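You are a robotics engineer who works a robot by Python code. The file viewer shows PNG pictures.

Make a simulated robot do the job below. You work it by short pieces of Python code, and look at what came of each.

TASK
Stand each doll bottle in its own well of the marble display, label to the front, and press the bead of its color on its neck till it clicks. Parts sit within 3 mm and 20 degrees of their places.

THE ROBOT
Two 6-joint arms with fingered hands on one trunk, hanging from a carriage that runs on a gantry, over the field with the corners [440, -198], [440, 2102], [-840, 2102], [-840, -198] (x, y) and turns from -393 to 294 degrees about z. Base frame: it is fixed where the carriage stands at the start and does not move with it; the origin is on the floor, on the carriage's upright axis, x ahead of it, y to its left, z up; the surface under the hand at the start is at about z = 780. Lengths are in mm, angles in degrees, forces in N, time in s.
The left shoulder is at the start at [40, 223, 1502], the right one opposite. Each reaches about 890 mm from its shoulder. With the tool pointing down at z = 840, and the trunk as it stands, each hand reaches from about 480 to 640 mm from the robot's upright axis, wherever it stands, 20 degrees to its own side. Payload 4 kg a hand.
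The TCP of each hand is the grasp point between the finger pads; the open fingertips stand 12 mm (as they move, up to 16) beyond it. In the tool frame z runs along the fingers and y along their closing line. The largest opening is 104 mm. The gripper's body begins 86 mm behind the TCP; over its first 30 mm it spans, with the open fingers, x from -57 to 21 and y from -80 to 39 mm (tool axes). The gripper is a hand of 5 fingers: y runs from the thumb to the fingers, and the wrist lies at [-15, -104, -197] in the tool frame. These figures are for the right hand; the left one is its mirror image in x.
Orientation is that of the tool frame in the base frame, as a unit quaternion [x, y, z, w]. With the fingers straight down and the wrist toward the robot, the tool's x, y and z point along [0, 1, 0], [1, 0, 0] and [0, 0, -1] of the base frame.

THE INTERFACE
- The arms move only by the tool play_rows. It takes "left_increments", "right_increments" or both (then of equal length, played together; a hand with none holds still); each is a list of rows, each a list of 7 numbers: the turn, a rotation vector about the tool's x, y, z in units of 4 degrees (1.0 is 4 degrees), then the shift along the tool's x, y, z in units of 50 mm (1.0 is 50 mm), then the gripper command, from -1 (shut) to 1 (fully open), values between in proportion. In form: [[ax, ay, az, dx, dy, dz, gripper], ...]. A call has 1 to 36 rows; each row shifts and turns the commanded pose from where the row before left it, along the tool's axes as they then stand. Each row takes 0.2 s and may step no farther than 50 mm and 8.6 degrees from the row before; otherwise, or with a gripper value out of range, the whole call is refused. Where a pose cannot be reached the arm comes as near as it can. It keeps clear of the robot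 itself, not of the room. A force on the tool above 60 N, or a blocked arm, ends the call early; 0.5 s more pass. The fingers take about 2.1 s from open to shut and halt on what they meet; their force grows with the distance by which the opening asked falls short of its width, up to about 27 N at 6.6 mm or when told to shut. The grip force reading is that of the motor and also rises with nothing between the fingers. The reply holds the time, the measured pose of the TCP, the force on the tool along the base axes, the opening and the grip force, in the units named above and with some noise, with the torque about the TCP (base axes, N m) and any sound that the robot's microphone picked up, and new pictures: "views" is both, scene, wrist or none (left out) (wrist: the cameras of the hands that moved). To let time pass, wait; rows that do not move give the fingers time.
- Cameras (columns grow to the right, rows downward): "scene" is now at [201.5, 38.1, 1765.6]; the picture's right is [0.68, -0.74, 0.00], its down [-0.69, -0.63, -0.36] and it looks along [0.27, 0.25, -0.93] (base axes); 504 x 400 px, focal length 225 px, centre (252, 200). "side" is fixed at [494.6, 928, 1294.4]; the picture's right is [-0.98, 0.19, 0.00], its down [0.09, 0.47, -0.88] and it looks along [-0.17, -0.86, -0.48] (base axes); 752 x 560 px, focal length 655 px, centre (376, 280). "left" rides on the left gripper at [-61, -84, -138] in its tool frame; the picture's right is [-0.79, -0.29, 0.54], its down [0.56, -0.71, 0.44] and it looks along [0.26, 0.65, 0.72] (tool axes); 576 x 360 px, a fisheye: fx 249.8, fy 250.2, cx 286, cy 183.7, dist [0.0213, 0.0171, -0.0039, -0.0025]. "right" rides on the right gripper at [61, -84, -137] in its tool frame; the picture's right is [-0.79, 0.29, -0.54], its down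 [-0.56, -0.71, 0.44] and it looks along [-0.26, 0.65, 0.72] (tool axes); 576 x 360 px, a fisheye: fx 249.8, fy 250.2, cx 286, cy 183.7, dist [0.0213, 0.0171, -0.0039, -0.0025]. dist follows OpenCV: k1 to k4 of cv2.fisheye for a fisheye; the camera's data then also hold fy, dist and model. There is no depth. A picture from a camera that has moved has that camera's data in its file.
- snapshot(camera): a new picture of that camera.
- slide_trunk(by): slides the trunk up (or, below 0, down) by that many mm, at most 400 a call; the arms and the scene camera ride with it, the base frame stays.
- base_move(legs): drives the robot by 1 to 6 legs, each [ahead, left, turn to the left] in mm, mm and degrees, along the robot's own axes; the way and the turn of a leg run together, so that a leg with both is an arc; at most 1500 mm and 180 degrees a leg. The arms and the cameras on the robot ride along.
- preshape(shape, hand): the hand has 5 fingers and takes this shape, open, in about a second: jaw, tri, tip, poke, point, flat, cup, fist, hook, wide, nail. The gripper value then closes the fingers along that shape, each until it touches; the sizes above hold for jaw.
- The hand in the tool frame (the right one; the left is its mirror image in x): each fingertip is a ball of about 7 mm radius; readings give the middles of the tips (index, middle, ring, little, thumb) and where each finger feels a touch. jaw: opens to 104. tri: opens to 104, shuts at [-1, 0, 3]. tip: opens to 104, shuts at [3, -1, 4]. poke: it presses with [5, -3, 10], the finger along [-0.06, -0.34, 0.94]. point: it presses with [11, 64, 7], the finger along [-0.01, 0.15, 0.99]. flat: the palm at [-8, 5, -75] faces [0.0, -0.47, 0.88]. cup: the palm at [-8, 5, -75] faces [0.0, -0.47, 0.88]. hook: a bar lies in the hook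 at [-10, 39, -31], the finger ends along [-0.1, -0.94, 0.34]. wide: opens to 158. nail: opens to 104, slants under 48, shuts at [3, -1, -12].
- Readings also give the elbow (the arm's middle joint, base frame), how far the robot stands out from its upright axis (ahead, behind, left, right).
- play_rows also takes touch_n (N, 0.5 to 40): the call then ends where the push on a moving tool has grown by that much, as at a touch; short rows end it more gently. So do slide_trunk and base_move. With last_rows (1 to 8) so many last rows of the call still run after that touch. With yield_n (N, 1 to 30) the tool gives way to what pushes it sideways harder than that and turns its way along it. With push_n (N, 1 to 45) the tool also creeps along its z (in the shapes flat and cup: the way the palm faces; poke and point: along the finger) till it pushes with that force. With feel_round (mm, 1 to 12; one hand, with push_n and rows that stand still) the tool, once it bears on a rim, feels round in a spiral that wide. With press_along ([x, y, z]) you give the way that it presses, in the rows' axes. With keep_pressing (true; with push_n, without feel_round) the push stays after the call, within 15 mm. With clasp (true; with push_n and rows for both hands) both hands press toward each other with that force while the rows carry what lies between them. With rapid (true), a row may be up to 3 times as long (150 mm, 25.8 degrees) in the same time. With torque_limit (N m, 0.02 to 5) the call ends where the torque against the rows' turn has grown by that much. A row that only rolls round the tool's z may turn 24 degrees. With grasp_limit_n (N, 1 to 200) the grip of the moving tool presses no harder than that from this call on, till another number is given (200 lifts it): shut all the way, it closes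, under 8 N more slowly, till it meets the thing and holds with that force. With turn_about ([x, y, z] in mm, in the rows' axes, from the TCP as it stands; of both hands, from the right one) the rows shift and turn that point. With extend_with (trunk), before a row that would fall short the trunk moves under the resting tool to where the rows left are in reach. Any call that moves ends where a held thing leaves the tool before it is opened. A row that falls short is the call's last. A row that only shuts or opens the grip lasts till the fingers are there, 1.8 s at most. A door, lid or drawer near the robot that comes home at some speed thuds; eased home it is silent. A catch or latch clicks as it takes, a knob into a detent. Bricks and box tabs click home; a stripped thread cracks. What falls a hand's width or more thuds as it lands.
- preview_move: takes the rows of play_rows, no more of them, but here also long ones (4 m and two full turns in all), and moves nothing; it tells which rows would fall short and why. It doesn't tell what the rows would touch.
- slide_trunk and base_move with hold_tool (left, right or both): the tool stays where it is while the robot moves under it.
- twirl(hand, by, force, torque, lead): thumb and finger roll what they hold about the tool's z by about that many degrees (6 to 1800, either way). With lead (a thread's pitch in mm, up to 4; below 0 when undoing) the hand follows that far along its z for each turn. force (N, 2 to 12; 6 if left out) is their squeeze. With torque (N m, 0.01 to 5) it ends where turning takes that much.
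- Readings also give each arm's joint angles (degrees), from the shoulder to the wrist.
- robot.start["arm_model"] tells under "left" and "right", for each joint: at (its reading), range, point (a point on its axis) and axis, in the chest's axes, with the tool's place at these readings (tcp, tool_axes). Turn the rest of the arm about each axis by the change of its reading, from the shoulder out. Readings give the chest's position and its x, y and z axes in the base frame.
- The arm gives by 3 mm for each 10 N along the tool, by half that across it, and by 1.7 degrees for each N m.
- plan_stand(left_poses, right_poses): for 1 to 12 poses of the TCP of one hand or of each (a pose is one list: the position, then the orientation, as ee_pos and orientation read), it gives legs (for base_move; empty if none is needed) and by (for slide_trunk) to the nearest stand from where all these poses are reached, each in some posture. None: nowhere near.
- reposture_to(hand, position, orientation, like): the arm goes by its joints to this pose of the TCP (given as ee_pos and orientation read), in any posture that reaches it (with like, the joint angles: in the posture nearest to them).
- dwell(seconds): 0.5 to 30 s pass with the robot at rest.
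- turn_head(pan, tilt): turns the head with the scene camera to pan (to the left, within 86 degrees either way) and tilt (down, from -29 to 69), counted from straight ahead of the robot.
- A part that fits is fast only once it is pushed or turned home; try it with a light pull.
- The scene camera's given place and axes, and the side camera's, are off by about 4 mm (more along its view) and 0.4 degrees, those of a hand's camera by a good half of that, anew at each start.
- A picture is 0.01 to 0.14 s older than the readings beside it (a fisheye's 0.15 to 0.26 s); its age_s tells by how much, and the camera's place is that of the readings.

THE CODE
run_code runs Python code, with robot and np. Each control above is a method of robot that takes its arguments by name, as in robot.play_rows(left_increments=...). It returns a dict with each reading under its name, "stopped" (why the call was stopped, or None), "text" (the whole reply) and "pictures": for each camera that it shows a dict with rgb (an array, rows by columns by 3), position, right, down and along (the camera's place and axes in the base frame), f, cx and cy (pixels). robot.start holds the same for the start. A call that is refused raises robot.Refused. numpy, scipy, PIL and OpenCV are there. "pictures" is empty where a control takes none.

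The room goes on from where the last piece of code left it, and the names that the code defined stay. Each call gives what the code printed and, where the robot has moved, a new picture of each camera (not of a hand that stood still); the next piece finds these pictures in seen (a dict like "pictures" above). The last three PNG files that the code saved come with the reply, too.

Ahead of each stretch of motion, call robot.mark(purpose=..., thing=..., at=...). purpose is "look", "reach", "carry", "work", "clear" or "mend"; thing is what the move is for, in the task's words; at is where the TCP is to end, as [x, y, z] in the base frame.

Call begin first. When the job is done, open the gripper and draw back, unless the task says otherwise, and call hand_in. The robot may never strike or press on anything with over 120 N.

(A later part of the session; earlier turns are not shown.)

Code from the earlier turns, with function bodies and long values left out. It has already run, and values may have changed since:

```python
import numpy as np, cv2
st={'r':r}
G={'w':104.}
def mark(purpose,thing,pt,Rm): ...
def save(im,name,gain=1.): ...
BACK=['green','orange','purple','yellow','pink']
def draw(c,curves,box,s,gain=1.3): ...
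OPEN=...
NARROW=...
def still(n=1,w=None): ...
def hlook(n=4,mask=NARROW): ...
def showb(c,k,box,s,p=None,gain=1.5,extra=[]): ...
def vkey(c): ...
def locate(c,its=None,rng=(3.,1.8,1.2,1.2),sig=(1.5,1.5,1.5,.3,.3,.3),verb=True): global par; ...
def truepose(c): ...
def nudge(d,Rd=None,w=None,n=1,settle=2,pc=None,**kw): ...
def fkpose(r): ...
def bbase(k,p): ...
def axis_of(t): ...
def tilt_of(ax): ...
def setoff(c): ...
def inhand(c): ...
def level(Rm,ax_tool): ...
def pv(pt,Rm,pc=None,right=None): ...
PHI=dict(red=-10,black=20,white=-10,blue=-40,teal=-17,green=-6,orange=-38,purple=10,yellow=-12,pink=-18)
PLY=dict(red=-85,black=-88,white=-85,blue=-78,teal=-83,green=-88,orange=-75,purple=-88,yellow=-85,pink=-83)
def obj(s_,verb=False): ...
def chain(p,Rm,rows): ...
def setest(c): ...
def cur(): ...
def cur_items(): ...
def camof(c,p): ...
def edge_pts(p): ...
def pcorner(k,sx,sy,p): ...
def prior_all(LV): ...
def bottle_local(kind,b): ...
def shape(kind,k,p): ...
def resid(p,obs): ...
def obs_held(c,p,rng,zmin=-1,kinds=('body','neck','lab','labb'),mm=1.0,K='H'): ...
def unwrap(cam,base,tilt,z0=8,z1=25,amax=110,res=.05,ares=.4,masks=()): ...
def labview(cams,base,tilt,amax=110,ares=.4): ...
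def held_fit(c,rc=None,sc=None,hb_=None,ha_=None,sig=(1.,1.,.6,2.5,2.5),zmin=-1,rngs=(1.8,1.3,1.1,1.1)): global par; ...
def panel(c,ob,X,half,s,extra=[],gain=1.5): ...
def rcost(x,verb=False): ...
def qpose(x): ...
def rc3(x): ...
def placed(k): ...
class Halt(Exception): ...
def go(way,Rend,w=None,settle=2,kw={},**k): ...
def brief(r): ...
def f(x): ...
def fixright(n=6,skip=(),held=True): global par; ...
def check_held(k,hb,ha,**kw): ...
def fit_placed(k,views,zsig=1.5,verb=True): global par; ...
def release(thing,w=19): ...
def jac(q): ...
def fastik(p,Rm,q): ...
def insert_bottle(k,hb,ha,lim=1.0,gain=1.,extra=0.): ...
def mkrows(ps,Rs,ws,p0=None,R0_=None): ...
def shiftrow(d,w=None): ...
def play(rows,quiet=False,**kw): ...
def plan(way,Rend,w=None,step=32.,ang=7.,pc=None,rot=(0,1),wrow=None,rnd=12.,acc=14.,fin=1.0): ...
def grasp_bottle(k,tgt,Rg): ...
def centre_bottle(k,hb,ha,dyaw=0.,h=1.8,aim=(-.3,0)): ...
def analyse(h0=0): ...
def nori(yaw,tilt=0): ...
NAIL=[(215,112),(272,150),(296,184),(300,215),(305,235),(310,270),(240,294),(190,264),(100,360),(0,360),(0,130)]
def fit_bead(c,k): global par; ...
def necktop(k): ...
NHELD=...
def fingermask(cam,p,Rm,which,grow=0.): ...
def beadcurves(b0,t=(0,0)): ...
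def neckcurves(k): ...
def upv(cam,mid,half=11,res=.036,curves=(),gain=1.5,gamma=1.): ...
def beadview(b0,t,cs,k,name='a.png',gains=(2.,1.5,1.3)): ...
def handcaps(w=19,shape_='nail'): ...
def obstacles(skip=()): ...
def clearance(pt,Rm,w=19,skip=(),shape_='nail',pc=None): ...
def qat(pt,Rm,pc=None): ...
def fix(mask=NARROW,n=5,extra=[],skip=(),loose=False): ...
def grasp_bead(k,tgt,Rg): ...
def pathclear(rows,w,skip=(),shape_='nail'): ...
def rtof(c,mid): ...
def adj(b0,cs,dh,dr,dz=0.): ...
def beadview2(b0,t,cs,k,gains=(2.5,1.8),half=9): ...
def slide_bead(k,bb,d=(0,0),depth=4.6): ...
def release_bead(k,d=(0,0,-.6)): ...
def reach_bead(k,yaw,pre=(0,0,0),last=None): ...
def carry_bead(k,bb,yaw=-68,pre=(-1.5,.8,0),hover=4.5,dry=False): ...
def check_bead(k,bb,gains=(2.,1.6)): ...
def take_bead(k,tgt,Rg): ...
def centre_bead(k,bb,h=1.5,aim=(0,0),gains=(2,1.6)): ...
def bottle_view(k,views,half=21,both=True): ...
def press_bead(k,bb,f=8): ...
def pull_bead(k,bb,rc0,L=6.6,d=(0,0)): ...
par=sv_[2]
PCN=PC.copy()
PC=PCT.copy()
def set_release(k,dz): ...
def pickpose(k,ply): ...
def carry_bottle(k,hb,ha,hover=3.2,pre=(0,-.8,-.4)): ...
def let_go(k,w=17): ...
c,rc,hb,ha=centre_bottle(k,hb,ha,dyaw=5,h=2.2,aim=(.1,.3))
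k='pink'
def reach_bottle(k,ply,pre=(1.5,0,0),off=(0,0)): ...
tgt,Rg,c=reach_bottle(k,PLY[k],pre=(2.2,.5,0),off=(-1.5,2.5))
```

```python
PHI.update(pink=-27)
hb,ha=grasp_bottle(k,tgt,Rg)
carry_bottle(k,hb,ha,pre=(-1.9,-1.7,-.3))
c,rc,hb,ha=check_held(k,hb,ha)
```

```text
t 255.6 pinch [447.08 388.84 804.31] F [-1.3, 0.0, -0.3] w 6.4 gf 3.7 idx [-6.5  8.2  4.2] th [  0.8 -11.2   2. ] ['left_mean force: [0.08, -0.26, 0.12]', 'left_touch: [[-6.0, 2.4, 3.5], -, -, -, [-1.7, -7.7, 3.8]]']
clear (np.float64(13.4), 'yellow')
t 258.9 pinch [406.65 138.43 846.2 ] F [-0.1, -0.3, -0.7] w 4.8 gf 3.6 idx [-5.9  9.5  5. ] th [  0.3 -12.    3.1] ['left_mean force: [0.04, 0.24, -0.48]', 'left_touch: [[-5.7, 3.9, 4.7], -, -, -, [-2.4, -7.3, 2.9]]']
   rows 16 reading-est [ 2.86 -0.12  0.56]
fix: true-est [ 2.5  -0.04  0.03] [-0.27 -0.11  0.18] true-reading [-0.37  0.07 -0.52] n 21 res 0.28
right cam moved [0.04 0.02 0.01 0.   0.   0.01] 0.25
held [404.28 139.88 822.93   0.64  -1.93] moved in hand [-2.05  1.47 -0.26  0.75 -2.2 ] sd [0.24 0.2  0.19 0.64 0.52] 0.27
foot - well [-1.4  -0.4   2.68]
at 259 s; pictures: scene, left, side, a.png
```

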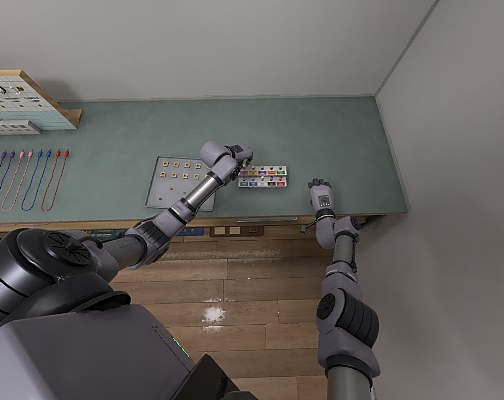

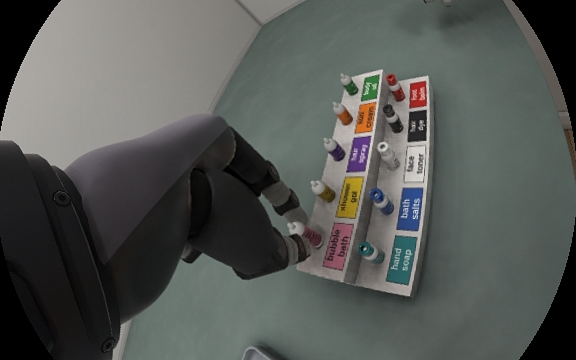

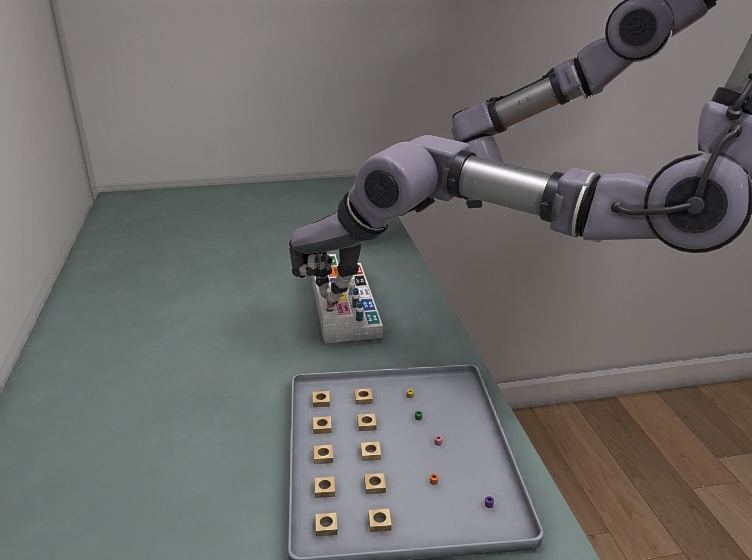

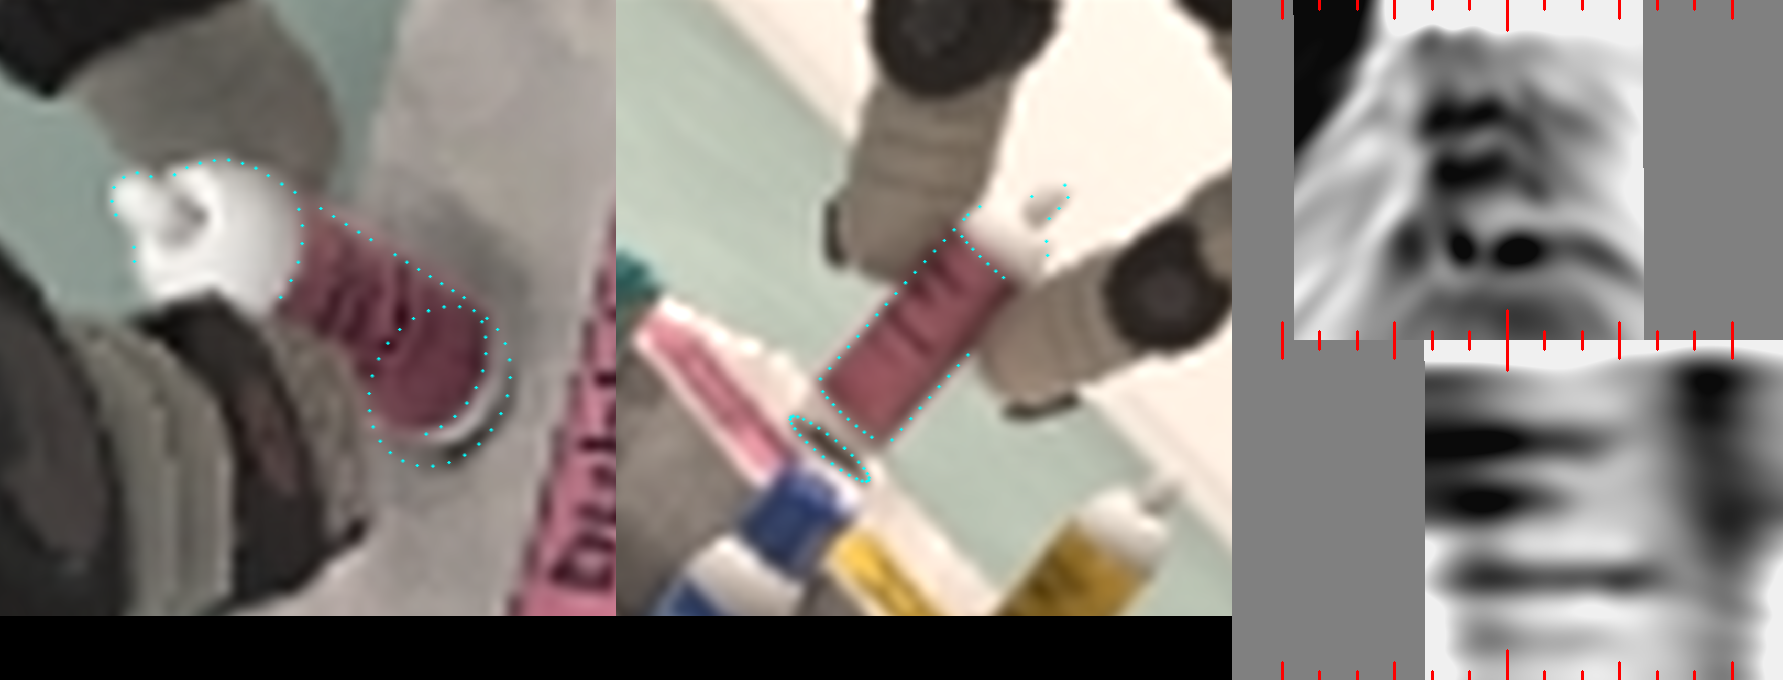

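```python
c,rc,hb,ha=centre_bottle(k,hb,ha,h=2.2,aim=(-.2,-.1))
```

```text
t 260.0 pinch [405.78 140.02 845.43] F [0.1, 0.5, 0.0] w 4.8 gf 3.7 idx [-5.9  9.5  5. ] th [  0.3 -12.    3.1] ['left_mean force: [0.06, -0.19, -0.1]', 'left_touch: [[-6.3, 3.8, 3.6], -, -, -, [-3.5, -7.2, 2.8]]']
   rows 5 reading-est [-1.44  0.44  0.17]
fix: true-est [ 0.01  0.79 -0.48] [ 0.12  0.24 -0.02] true-reading [ 1.45  0.35 -0.64] n 21 res 0.3
right cam moved [ 0.04  0.02  0.03  0.   -0.    0.01] 0.26
held [405.27 140.92 822.03   0.48  -0.03] moved in hand [-0.11 -0.1   0.03  0.24  0.09] sd [0.21 0.17 0.17 0.56 0.45] 0.28
foot - well [-0.4   0.65  1.77]
at 260 s; pictures: scene, side, a.png
```

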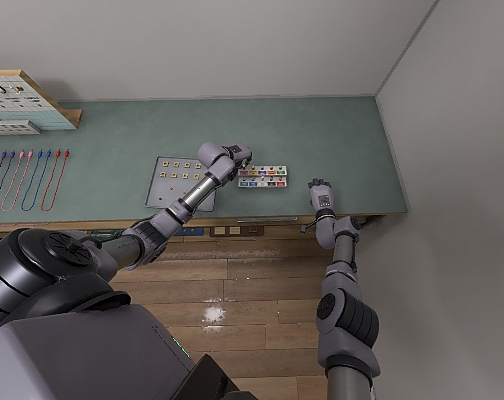

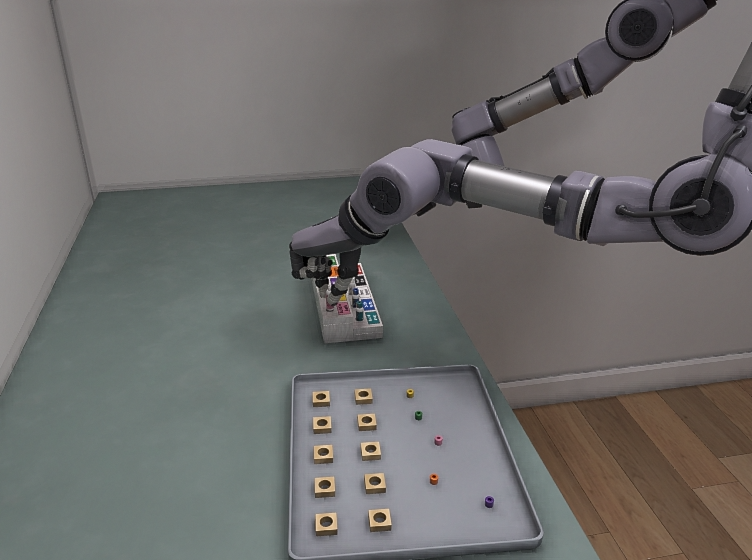

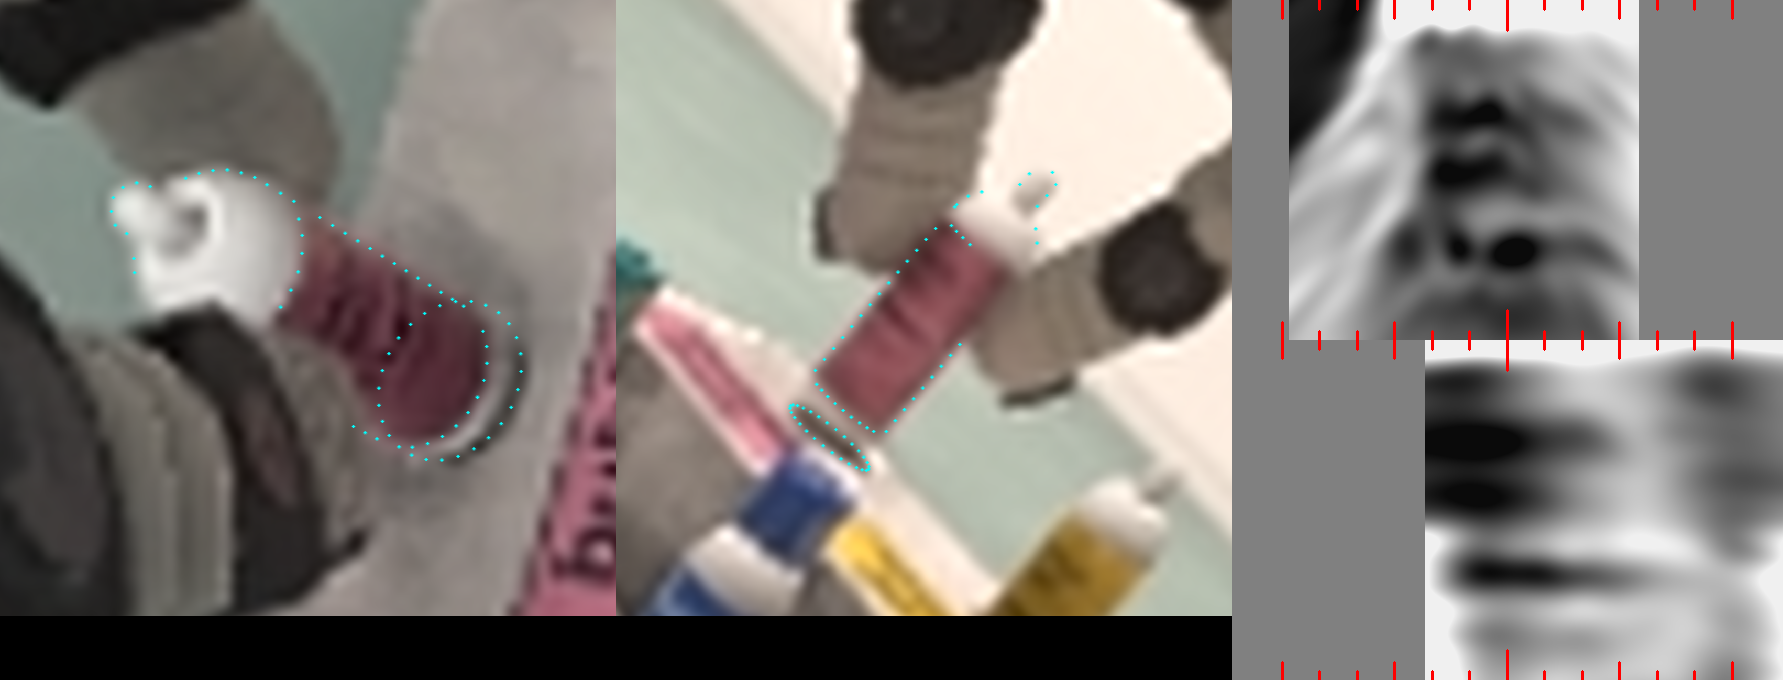

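```python
insert_bottle(k,hb,ha,gain=.6,extra=.3)
let_go(k,17)
for kk in BACK:
    t_=np.r_[par['b_'+kk],par['floor'][0]]
    for y_ in (-100,-85,-68): print(kk,y_,clearance(t_+[0,0,7.4],nori(y_),19,[('bead',kk)],'nail',PCN),qat(t_+[0,0,7.4],nori(y_),PCN))
    print('   place',[(y_,clearance(necktop(kk)+[0,0,2.5],nori(y_),14.5,[('bottle',kk)],'nail',PCN)) for y_ in (-75,-68,-60)])
```

```text
t 261.8 pinch [405.98 138.82 833.43] F [0.0, 0.6, -1.0] w 4.7 gf 3.6 idx [-5.9  9.5  5. ] th [  0.3 -12.    3.1] ['left_touch: [[-5.7, 5.1, 4.3], -, -, -, [-3.4, -6.8, 2.9]]']
fix: true-est [-0.57 -0.52  0.37] [ 0.02 -0.01 -0.  ] true-reading [0.92 0.64 0.45] n 21 res 0.33
right cam moved [0.   0.05 0.03 0.   0.   0.  ] 0.23
held [405.21 140.17 811.19  -0.76  -0.42] moved in hand [ 0.26  0.15  0.07 -1.23 -0.38] sd [0.57 0.47 0.24 1.33 1.05] 0.27
foot - well [-0.47 -0.1  -9.06]
t 263.3 pinch [405.78 138.92 833.33] F [-0.1, -0.7, 0.0] w 18.2 gf 0.0 idx [-6.2 15.2  3.4] th [ -1.1 -17.    2.7] ['left_mean force: [0.08, 0.12, 0.05]']
right cam moved [ 0.03 -0.01  0.    0.    0.    0.01] 0.26
fix: true-est [-0.16  0.33 -0.24] [0.12 0.06 0.02] true-reading [0.97 0.88 0.3 ] n 24 res 0.32
pink base-well [-0.02  0.09 -9.25] tilt [-0.68  0.04] sd [0.24 0.22 0.22 0.62 0.53] 0.31
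green -100 (np.float64(0.8), 'yellow bead') (array([-17.,  44.,  85.,  80., -47., -64.]), np.float64(0.0))
green -85 (np.float64(1.9), 'yellow bead') (array([-22.,  42.,  90.,  68., -37., -43.]), np.float64(0.0))
green -68 (np.float64(8.4), 'yellow bead') (array([-25.,  38.,  93.,  45., -31., -13.]), np.float64(0.0))
   place [(-75, (np.float64(8.7), 'orange top')), (-68, (np.float64(11.6), 'orange top')), (-60, (np.float64(14.3), 'orange'))]
orange -100 (np.float64(16.7), 'white holder') (array([-23.,  54.,  75., 105., -45., -84.]), np.float64(0.0))
orange -85 (np.float64(12.8), 'white holder') (array([-30.,  55.,  81., 102., -31., -67.]), np.float64(0.0))
orange -68 (np.float64(10.6), 'white holder') (array([-35.,  52.,  88.,  75., -19., -30.]), np.float64(0.0))
   place [(-75, (np.float64(6.9), 'green top')), (-68, (np.float64(9.6), 'green')), (-60, (np.float64(12.4), 'green'))]
purple -100 (np.float64(13.6), 'orange bead') (array([-36.,  59.,  79., 120., -38., -94.]), np.float64(0.0))
purple -85 (np.float64(14.7), 'orange bead') (array([-42.,  61.,  84., 122., -24., -82.]), np.float64(0.0))
purple -68 (np.float64(14.2), 'orange bead') (array([-47.,  56.,  92.,  84.,  -8., -35.]), np.float64(0.0))
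   place [(-75, (np.float64(6.9), 'orange top')), (-68, (np.float64(9.6), 'orange')), (-60, (np.float64(12.4), 'orange'))]
yellow -100 (np.float64(-0.5), 'green bead') (array([-12.,  38.,  86.,  71., -51., -59.]), np.float64(0.0))
yellow -85 (np.float64(2.1), 'green bead') (array([-17.,  36.,  91.,  59., -42., -39.]), np.float64(0.0))
yellow -68 (np.float64(10.0), 'green bead') (array([-20.,  32.,  93.,  39., -37., -12.]), np.float64(0.0))
   place [(-75, (np.float64(6.9), 'purple top')), (-68, (np.float64(9.6), 'purple')), (-60, (np.float64(12.4), 'purple'))]
pink -100 (np.float64(16.2), 'green bead') (array([-27.,  44.,  95.,  77., -41., -59.]), np.float64(0.0))
pink -85 (np.float64(12.5), 'green bead') (array([-31.,  41.,  98.,  61., -33., -36.]), np.float64(0.0))
pink -68 (np.float64(10.0), 'green bead') (array([-33.,  35., 100.,  36., -28.,  -6.]), np.float64(0.0))
   place [(-75, (np.float64(6.9), 'yellow top')), (-68, (np.float64(9.6), 'yellow')), (-60, (np.float64(12.4), 'yellow'))]
at 263 s; pictures: scene, left, side, b.png
```

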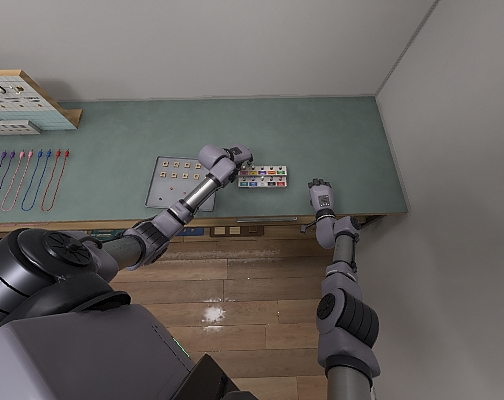

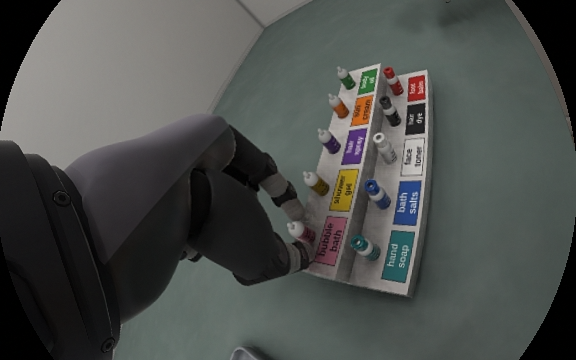

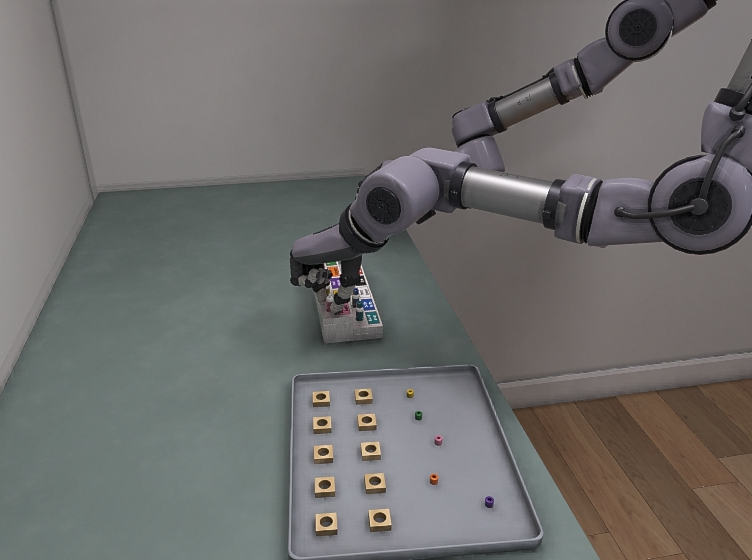

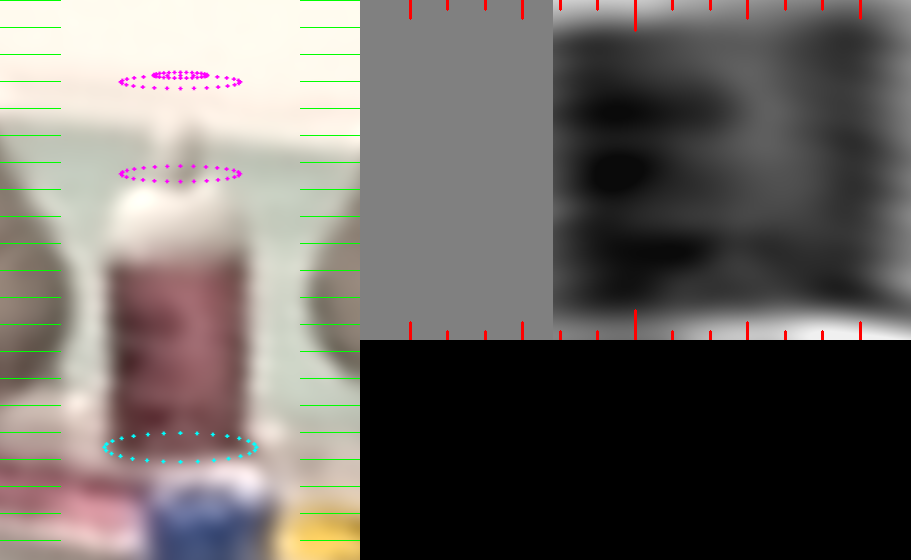

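```python
k='green'
p,Rm=cur(); pc0=p+Rm@PCN; tgt=np.r_[par['b_'+k],par['floor'][0]]; Rg=nori(-68)
way=[np.r_[pc0[:2]+[-.5,1.],pc0[2]+36],np.r_[tgt[:2],862],tgt+[0,0,66]]
kw=dict(pc=PCN,rot=(.15,.9),rnd=14,step=45,fin=3.)
cl=pathclear(plan(way,Rg,**kw),17,[],'tip'); print([x for x in cl if x[0]<12])
assert min(x[0] for x in cl[1:])>2 and cl[0][0]>.5
robot.mark(purpose="reach",thing="green bead",at=[round(float(v),1) for v in tgt+[0,0,7.6]-Rg@PCN])
go(way,Rg,settle=0,**kw)
r=robot.preshape(shape='nail',hand='left'); st['r']=r; G['w']=104; PC=PCN.copy(); brief(r)
c=fix(OPEN,5); print('pinch - bead',cur()[0]+cur()[1]@PC-tgt)
r=go([tgt+[0,0,16]],Rg,w=19,step=5,fin=1.5,settle=3)
c=fix(NAIL,6); print('pinch - bead',cur()[0]+cur()[1]@PC-tgt)
save(draw(camof(c,par),[shape('bead',k,par)],np.array((255,180,325,275)),7,1.8),'c.png')
```

```text
[(np.float64(2.1), 'pink')]
t 265.8 pinch [328.85 343.6  832.58] F [-0.8, 0.1, 0.0] w 18.2 gf 0.1 idx [-6.2 15.2  3.4] th [ -1.1 -17.    2.7] []
   rows 10 reading-est [ 0.22 -1.6  -0.84]
t 266.7 pinch [328.33 344.19 848.08] F [0.0, -0.4, -1.1] w 97.7 gf 0.1 idx [-10.8  56.4   4.2] th [ -0.1 -58.1   2.3] []
fix: true-est [ 0.08 -1.56 -0.02] [-0.14 -0.29 -0.01] true-reading [-0.15  0.04  0.62] n 33 res 0.19
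pinch - bead [ 0.02 -1.53 65.96]
t 269.9 pinch [328.15 345.82 800.68] F [0.0, -1.1, -0.3] w 19.4 gf 0.0 idx [ -7.3  16.  -11.8] th [ -1.1 -17.8 -13.4] ['left_mean force: [0.55, -0.29, -0.14]']
   rows 15 reading-est [0.02 0.   1.96]
fix: true-est [-0.32 -0.09  1.42] [-0.16 -0.27  0.01] true-reading [-0.34 -0.09 -0.54] n 20 res 0.15
pinch - bead [-0.38 -0.06 17.4 ]
at 270 s; pictures: scene, left, side, c.png
```

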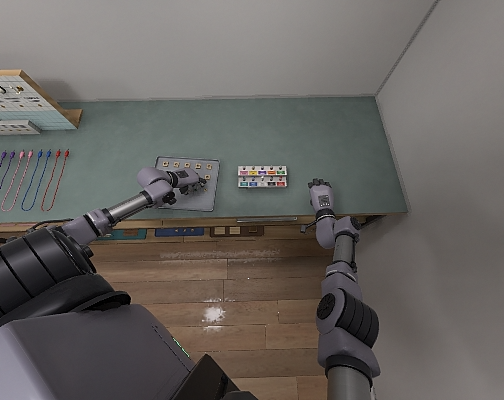

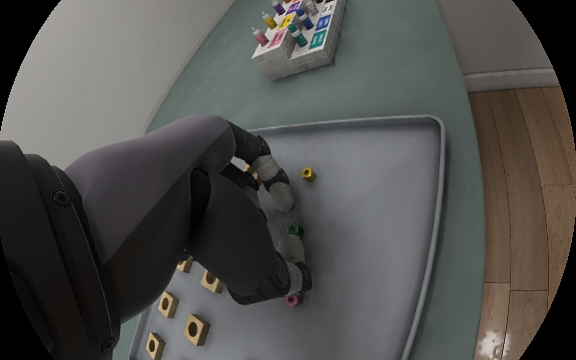

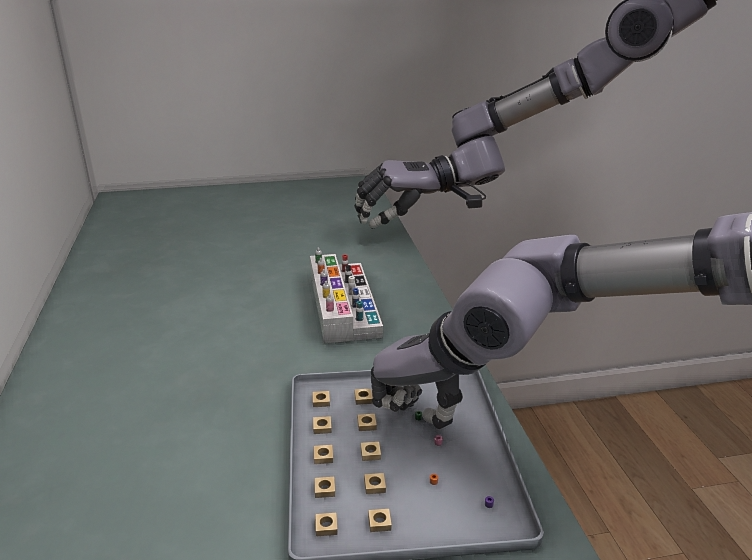

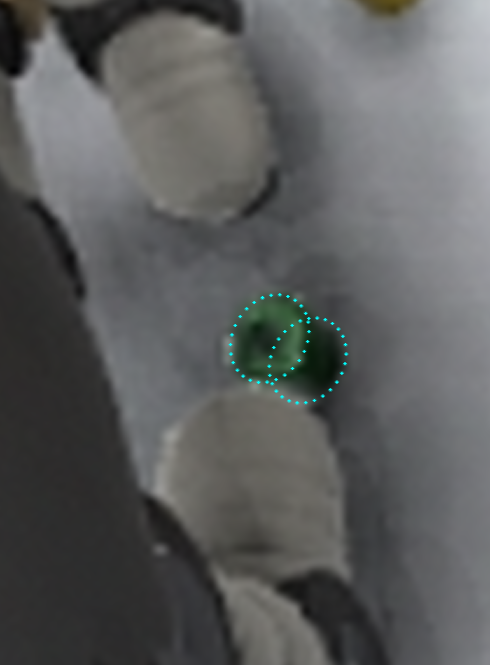

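```python
bb=np.array([-3.7,-3.1,-3.8])
take_bead(k,tgt,Rg)
carry_bead(k,bb,yaw=-68,pre=(-1.8,.2,0),hover=4.8)
cs=check_bead(k,bb,(2.2,1.4))
```

```text
t 270.9 pinch [328.64 346.2  793.1 ] F [0.9, 0.2, 0.3] w 19.4 gf 0.1 idx [ -7.3  16.  -11.8] th [ -1.1 -17.8 -13.4] []
   rows 4 reading-est [ 0.42  0.5  -0.64]
t 272.2 pinch [328.83 345.92 789.9 ] F [-1.3, 0.3, 4.1] w 19.6 gf 0.0 idx [ -6.5  14.6 -12.4] th [ -1.1 -17.8 -13.4] ['left_mean force: [-0.62, 0.24, 1.74]', 'left_touch: [[-7.4, 14.9, -5.2], -, -, -, [-5.8, -13.5, -5.1]]']
t 274.1 pinch [329.16 347.9  790.31] F [-0.1, -0.4, 3.9] w 5.2 gf 4.5 idx [ -6.1   7.1 -13. ] th [ -0.3 -11.9 -13.7] ['left_mean force: [-0.44, -0.09, 2.81]', 'left_touch: [[-5.2, 2.5, -9.7], -, -, -, [-3.4, -7.5, -10.8]]']
fix: true-est [-0.3  -1.83 -0.09] [ 0.32  0.26 -0.04] true-reading [-0.1  -1.63 -0.09] n 18 res 0.15
pinch - bead [0.88 0.51 7.48]
clear (np.float64(12.9), 'yellow bead') (np.float64(18.0), 'orange top')
t 278.4 pinch [402.03 -11.9  856.61] F [0.2, -0.3, -0.6] w 4.3 gf 4.9 idx [ -5.8   5.8 -11.2] th [ -0.2 -10.6 -12.2] ['left_mean force: [0.27, 0.27, -0.36]', 'left_touch: [[-5.3, 1.7, -12.5], -, -, -, [-2.6, -6.4, -12.9]]']
   rows 21 reading-est [-0.62  0.62 -1.95]
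fix: true-est [ 0.75  0.06 -1.67] [-0.11  0.07 -0.1 ] true-reading [ 1.37 -0.56  0.28] n 12 res 0.31
right cam moved [-0.04 -0.05  0.1   0.   -0.   -0.01] 0.22
bead bottom - neck top [-1.05  0.27  3.14]
at 278 s; pictures: scene, left, side, c.png, a.png
```

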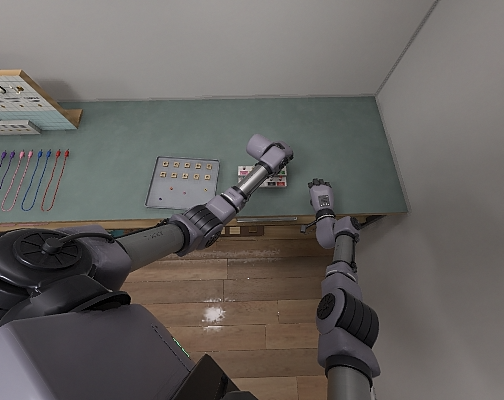

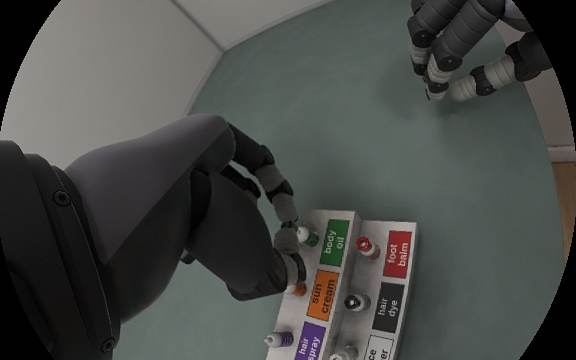

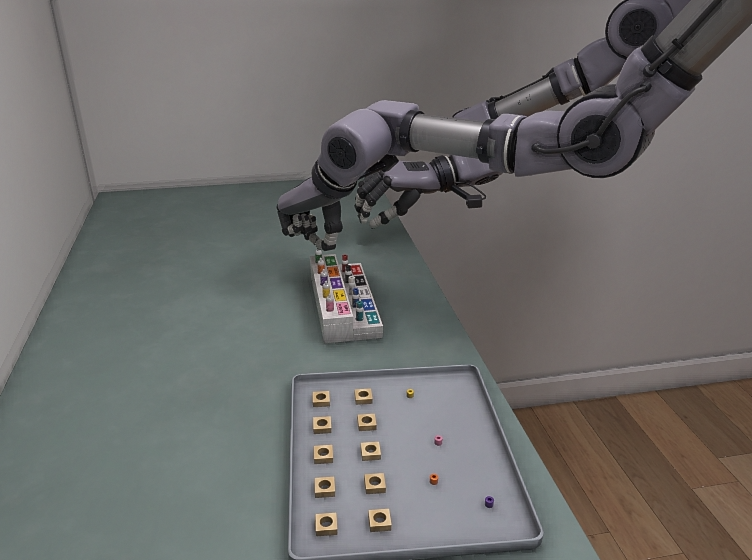

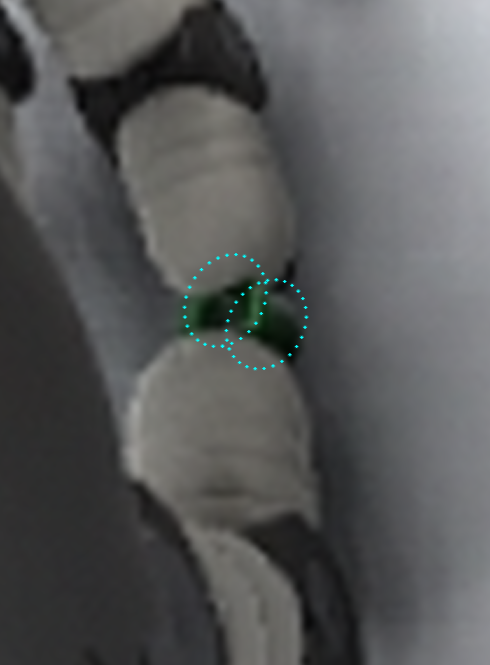

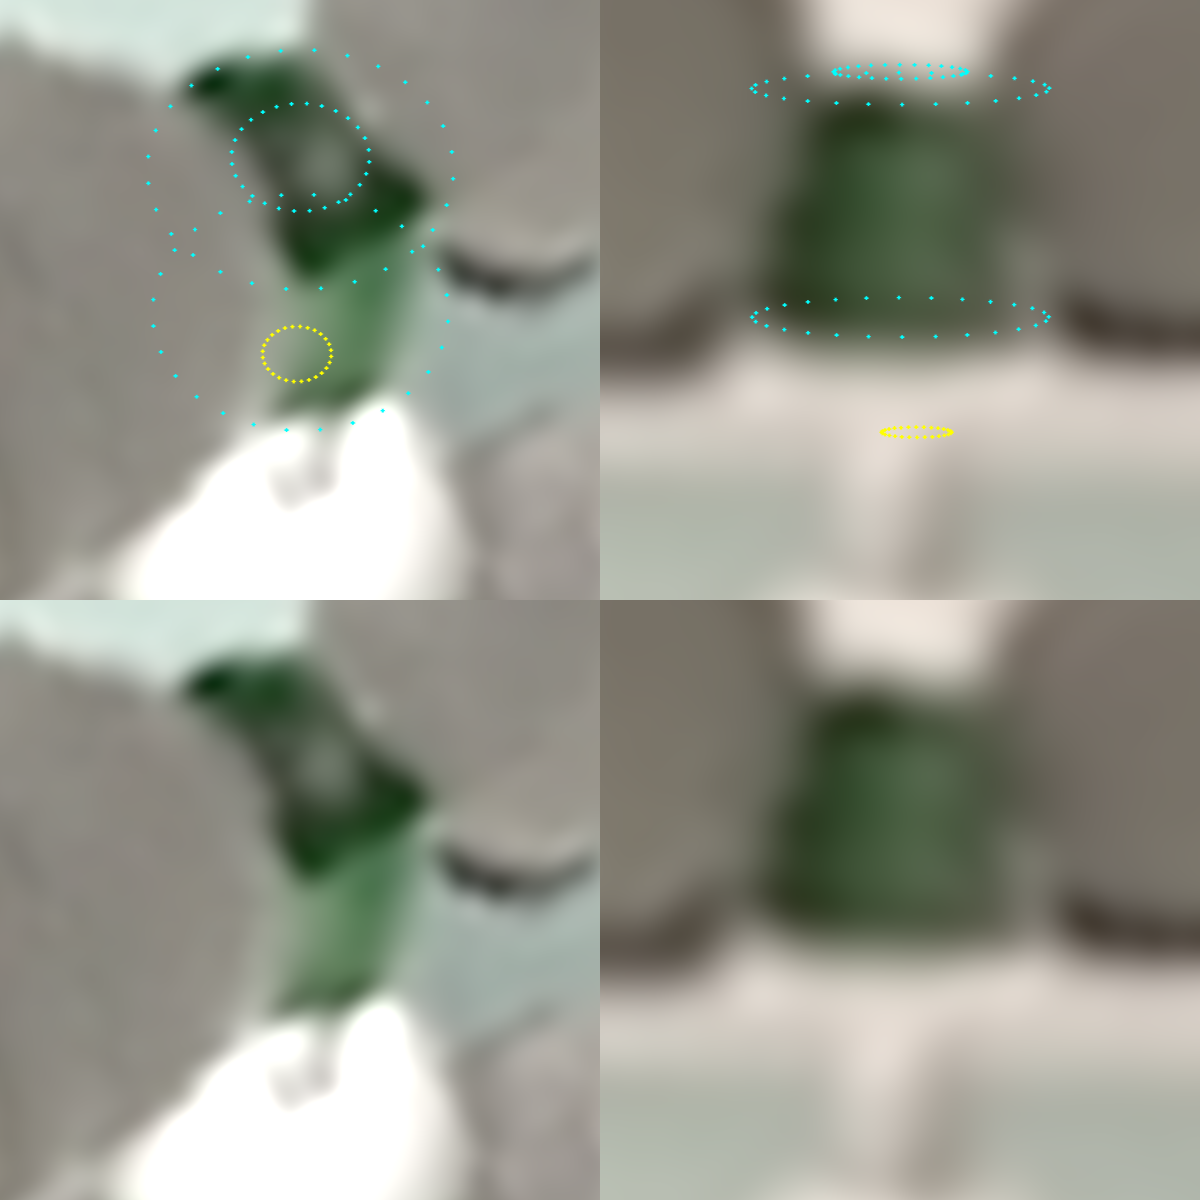

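```python
p,Rm=cur(); b0=p+Rm@bb; b1=b0+[.78,.37,-.5]; bb=Rm.T@(b1-p); print(bb,b1-necktop(k))
def slide_bead(k,bb,d=(0,0),depth=4.6):
    p,Rm=cur(); h=(p+Rm@bb-necktop(k))[2]; L=h+depth-.4; n=int(np.ceil(L/1.0))
    mark("work",k+" bead",necktop(k)+[0,0,3.],Rm)
    r=play([shiftrow((d[0],d[1],-.4))]+[shiftrow((0,0,-L/n))]*n+still(1),touch_n=2)
    print(r['stopped']); st['snap']='heard: snap' in r['text']
    c=fix(NHELD,5); rc=fixright(5); p,Rm=cur(); b0=p+Rm@bb; print('bead bottom - neck top',b0-necktop(k))
    beadview2(b0,(0,0),(c,rc),k,gains=(2.,1.4)); return c,rc
cs=slide_bead(k,bb,(0,-.3))
```

```text
[-2.85 -2.93 -3.3 ] [-0.27  0.64  2.64]
t 280.4 pinch [403.93 -11.9  849.21] F [0.1, 0.4, 0.3] w 4.3 gf 4.9 idx [ -5.8   5.8 -11.2] th [ -0.2 -10.6 -12.2] ['left_touch: [[-5.2, 1.8, -12.0], -, -, -, [-1.5, -6.0, -13.0]]']
None
fix: true-est [1.49 0.18 0.65] [-0.02 -0.06  0.01] true-reading [ 0.95 -0.68  1.09] n 12 res 0.33
right cam moved [-0.05 -0.03  0.03  0.   -0.   -0.  ] 0.23
bead bottom - neck top [ 1.22  0.53 -3.95]
at 280 s; pictures: scene, left, side, a.png
```

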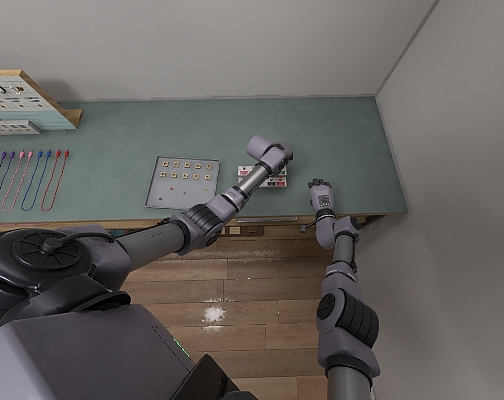

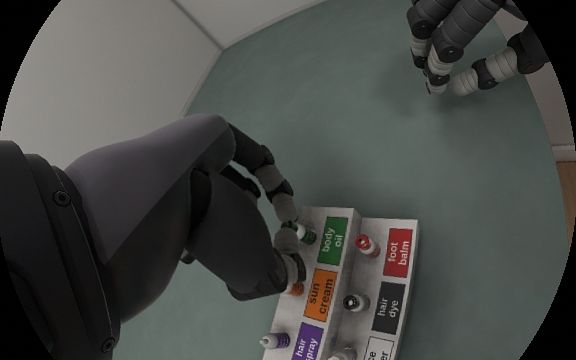

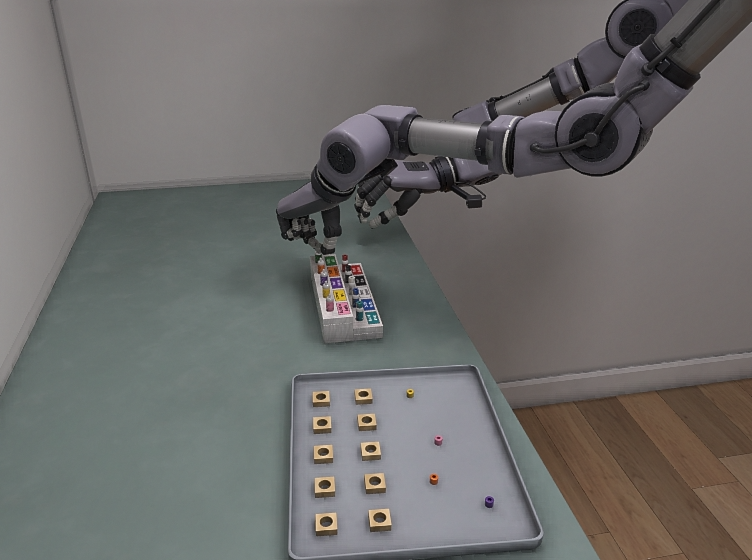

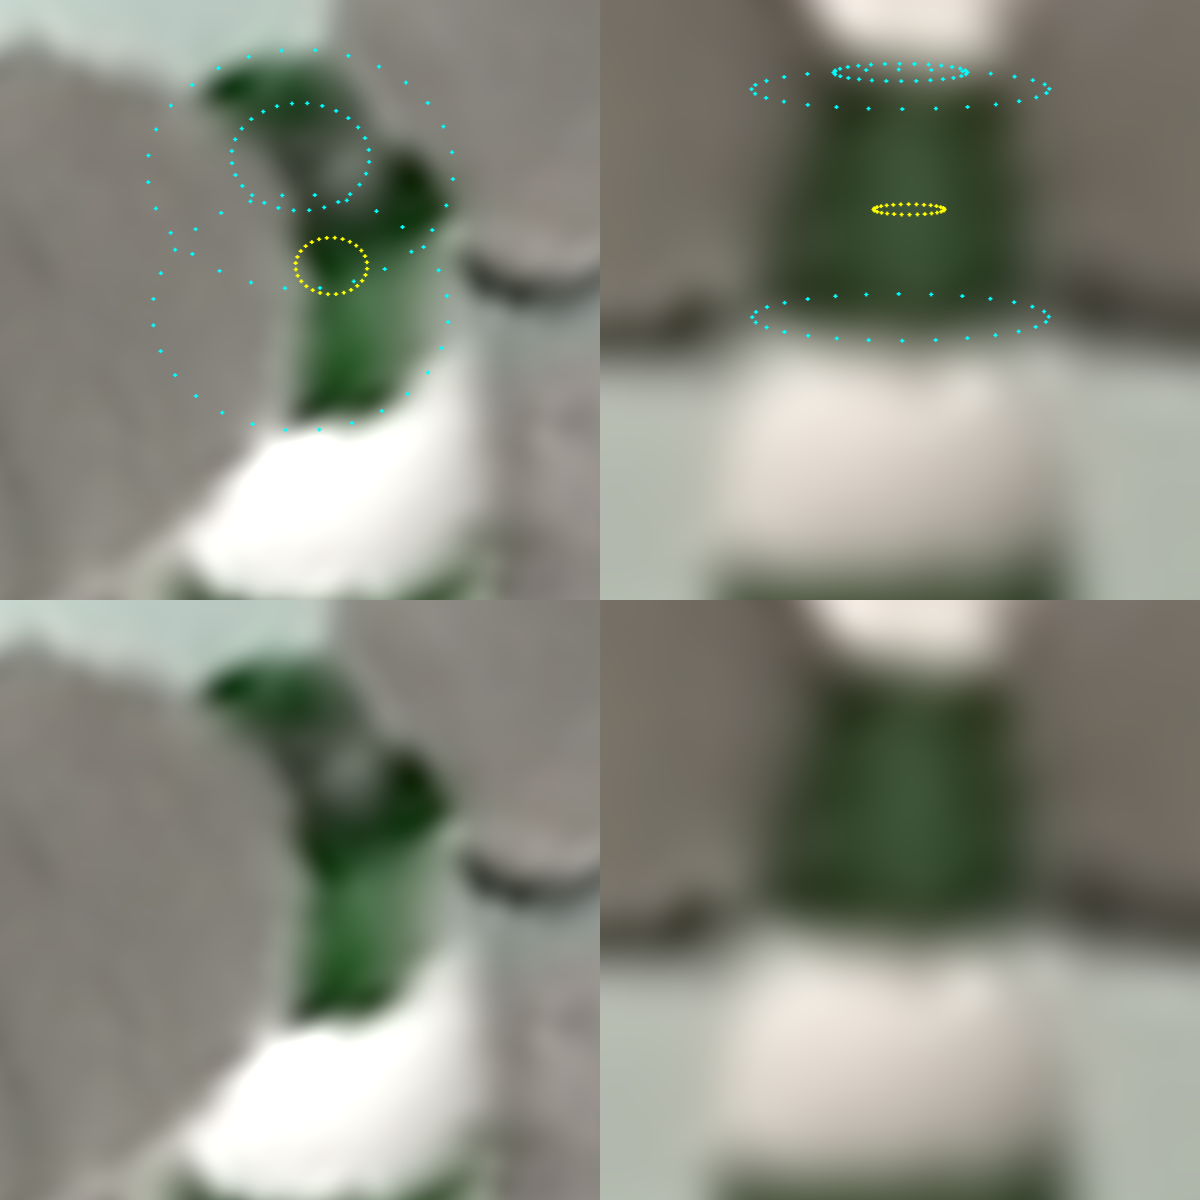

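```python
*cs,ok=press_bead(k,bb,5)
if ok: cs2=pull_bead(k,bb,cs[1],L=5.4,d=(-.4,0))
```

```text
t 281.6 pinch [403.99 -13.18 848.4 ] F [-0.9, 0.4, 4.1] w 3.4 gf 9.9 idx [ -5.8   5.8 -11.2] th [  0.2 -10.4 -14.2] ['left_mean force: [-0.35, 0.23, 2.91]', 'left_touch: [[-5.0, 2.1, -12.5], -, -, -, [-1.4, -6.2, -9.9]]', 'heard: snap']
['heard: snap'] None
fix: true-est [ 0.7   0.02 -0.13] [-0.09 -0.14  0.01] true-reading [ 0.9   0.22 -0.13] n 11 res 0.36
right cam moved [ 0.06 -0.07  0.13  0.01 -0.   -0.  ] 0.21
bead bottom - neck top [ 1.26  0.13 -5.99]
t 282.9 pinch [403.01 -11.41 852.4 ] F [0.3, -0.6, -0.1] w 2.4 gf 9.6 idx [ -5.8   5.8 -11.2] th [  0.5 -11.  -13. ] ['left_mean force: [-0.22, -0.4, -0.22]', 'left_touch: [[-3.4, 2.2, -10.0], -, -, -, [-2.7, -6.8, -12.5]]']
fix: true-est [-0.33  0.77 -2.46] [ 0.14  0.01 -0.01] true-reading [ 1.17 -0.81 -1.2 ] n 12 res 0.32
right cam moved [-0.15 -0.07 -0.13  0.    0.   -0.  ] 0.24
bead bottom - neck top [ 0.53  0.9  -3.05]
at 283 s; pictures: scene, side, b.png
```

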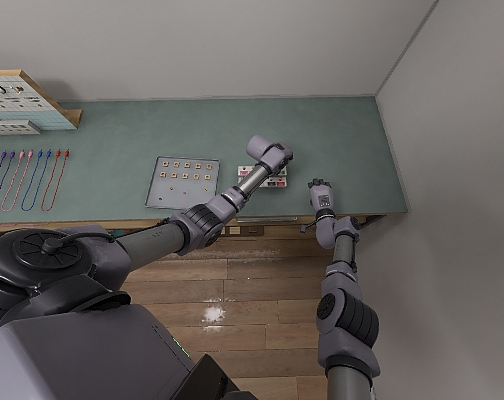

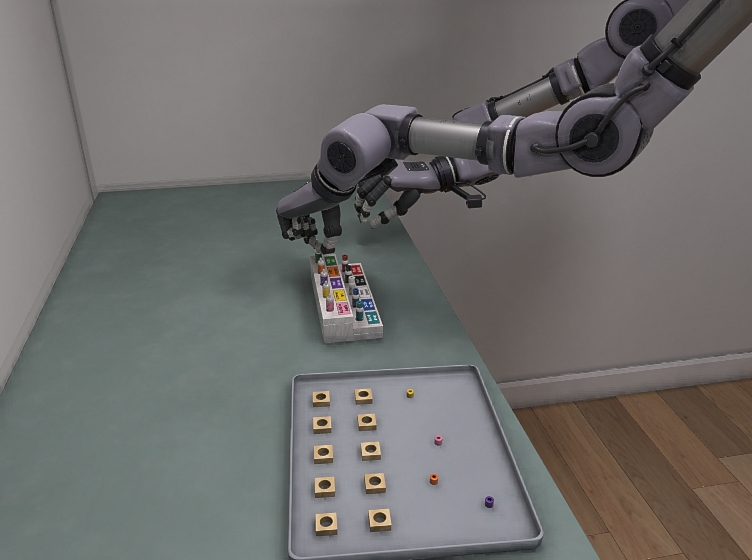

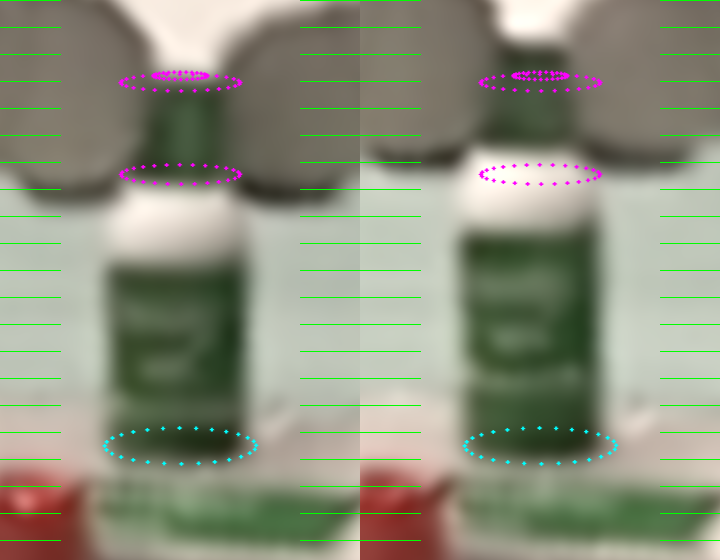

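```python
def reach_bead(k,yaw,pre=(0,0,0)):
    p,Rm=cur(); pc0=p+Rm@PC; tgt=np.r_[par['b_'+k],par['floor'][0]]; Rg=nori(yaw)
    way=[np.r_[pc0[:2],pc0[2]+28],np.r_[tgt[:2],845 if pc0[1]<120 else 832],tgt+[0,0,16]+pre]
    kw=dict(w=19,wrow=3,rot=(.1,.8),rnd=12,step=45,fin=1.)
    cl=pathclear(plan(way,Rg,**kw),19,[('bead',k)]); print('clear',[x for x in cl if x[0]<12])
    if min(x[0] for x in cl[1:])<4: raise Halt('clearance')
    mark("reach",k+" bead",tgt+[0,0,7.6],Rg)
    r=go(way,Rg,settle=3,**kw)
    c=fix(NAIL,6)
    print('pinch - bead',cur()[0]+cur()[1]@PC-tgt)
    save(draw(camof(c,par),[shape('bead',k,par)],np.array((255,180,325,275)),7,1.8),'c.png')
    return tgt,Rg
release_bead(k,(-.3,-.4,-2.5))
rc=fixright(4); save(bottle_view(k,[rc]),'b.png')
k='orange'
tgt,Rg=reach_bead(k,-80,pre=(1.8,0,-.5))
```

```text
t 284.7 pinch [404.21 -12.61 847.2 ] F [0.3, 0.0, 0.5] w 14.8 gf 0.1 idx [ -6.8  12.7 -12.6] th [ -0.1 -14.8 -13.2] ['left_mean force: [0.09, -0.37, 0.33]']
right cam moved [-0.06  0.15 -0.03  0.    0.01 -0.  ] 0.24
clear [(np.float64(9.1), 'green top')]
t 288.9 pinch [337.98 447.19 798.31] F [0.0, 0.4, 0.0] w 17.2 gf 0.1 idx [ -6.9  15.9 -12. ] th [  0.3 -15.8 -13.6] ['left_mean force: [0.11, 0.0, -0.15]']
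   rows 20 reading-est [-1.71 -0.25  0.06]
fix: true-est [-3.18 -0.94  0.41] [0.16 0.25 0.15] true-reading [-1.46 -0.69  0.36] n 20 res 0.23
pinch - bead [-1.32 -0.98 15.93]
at 289 s; pictures: scene, left, side, b.png, c.png
```

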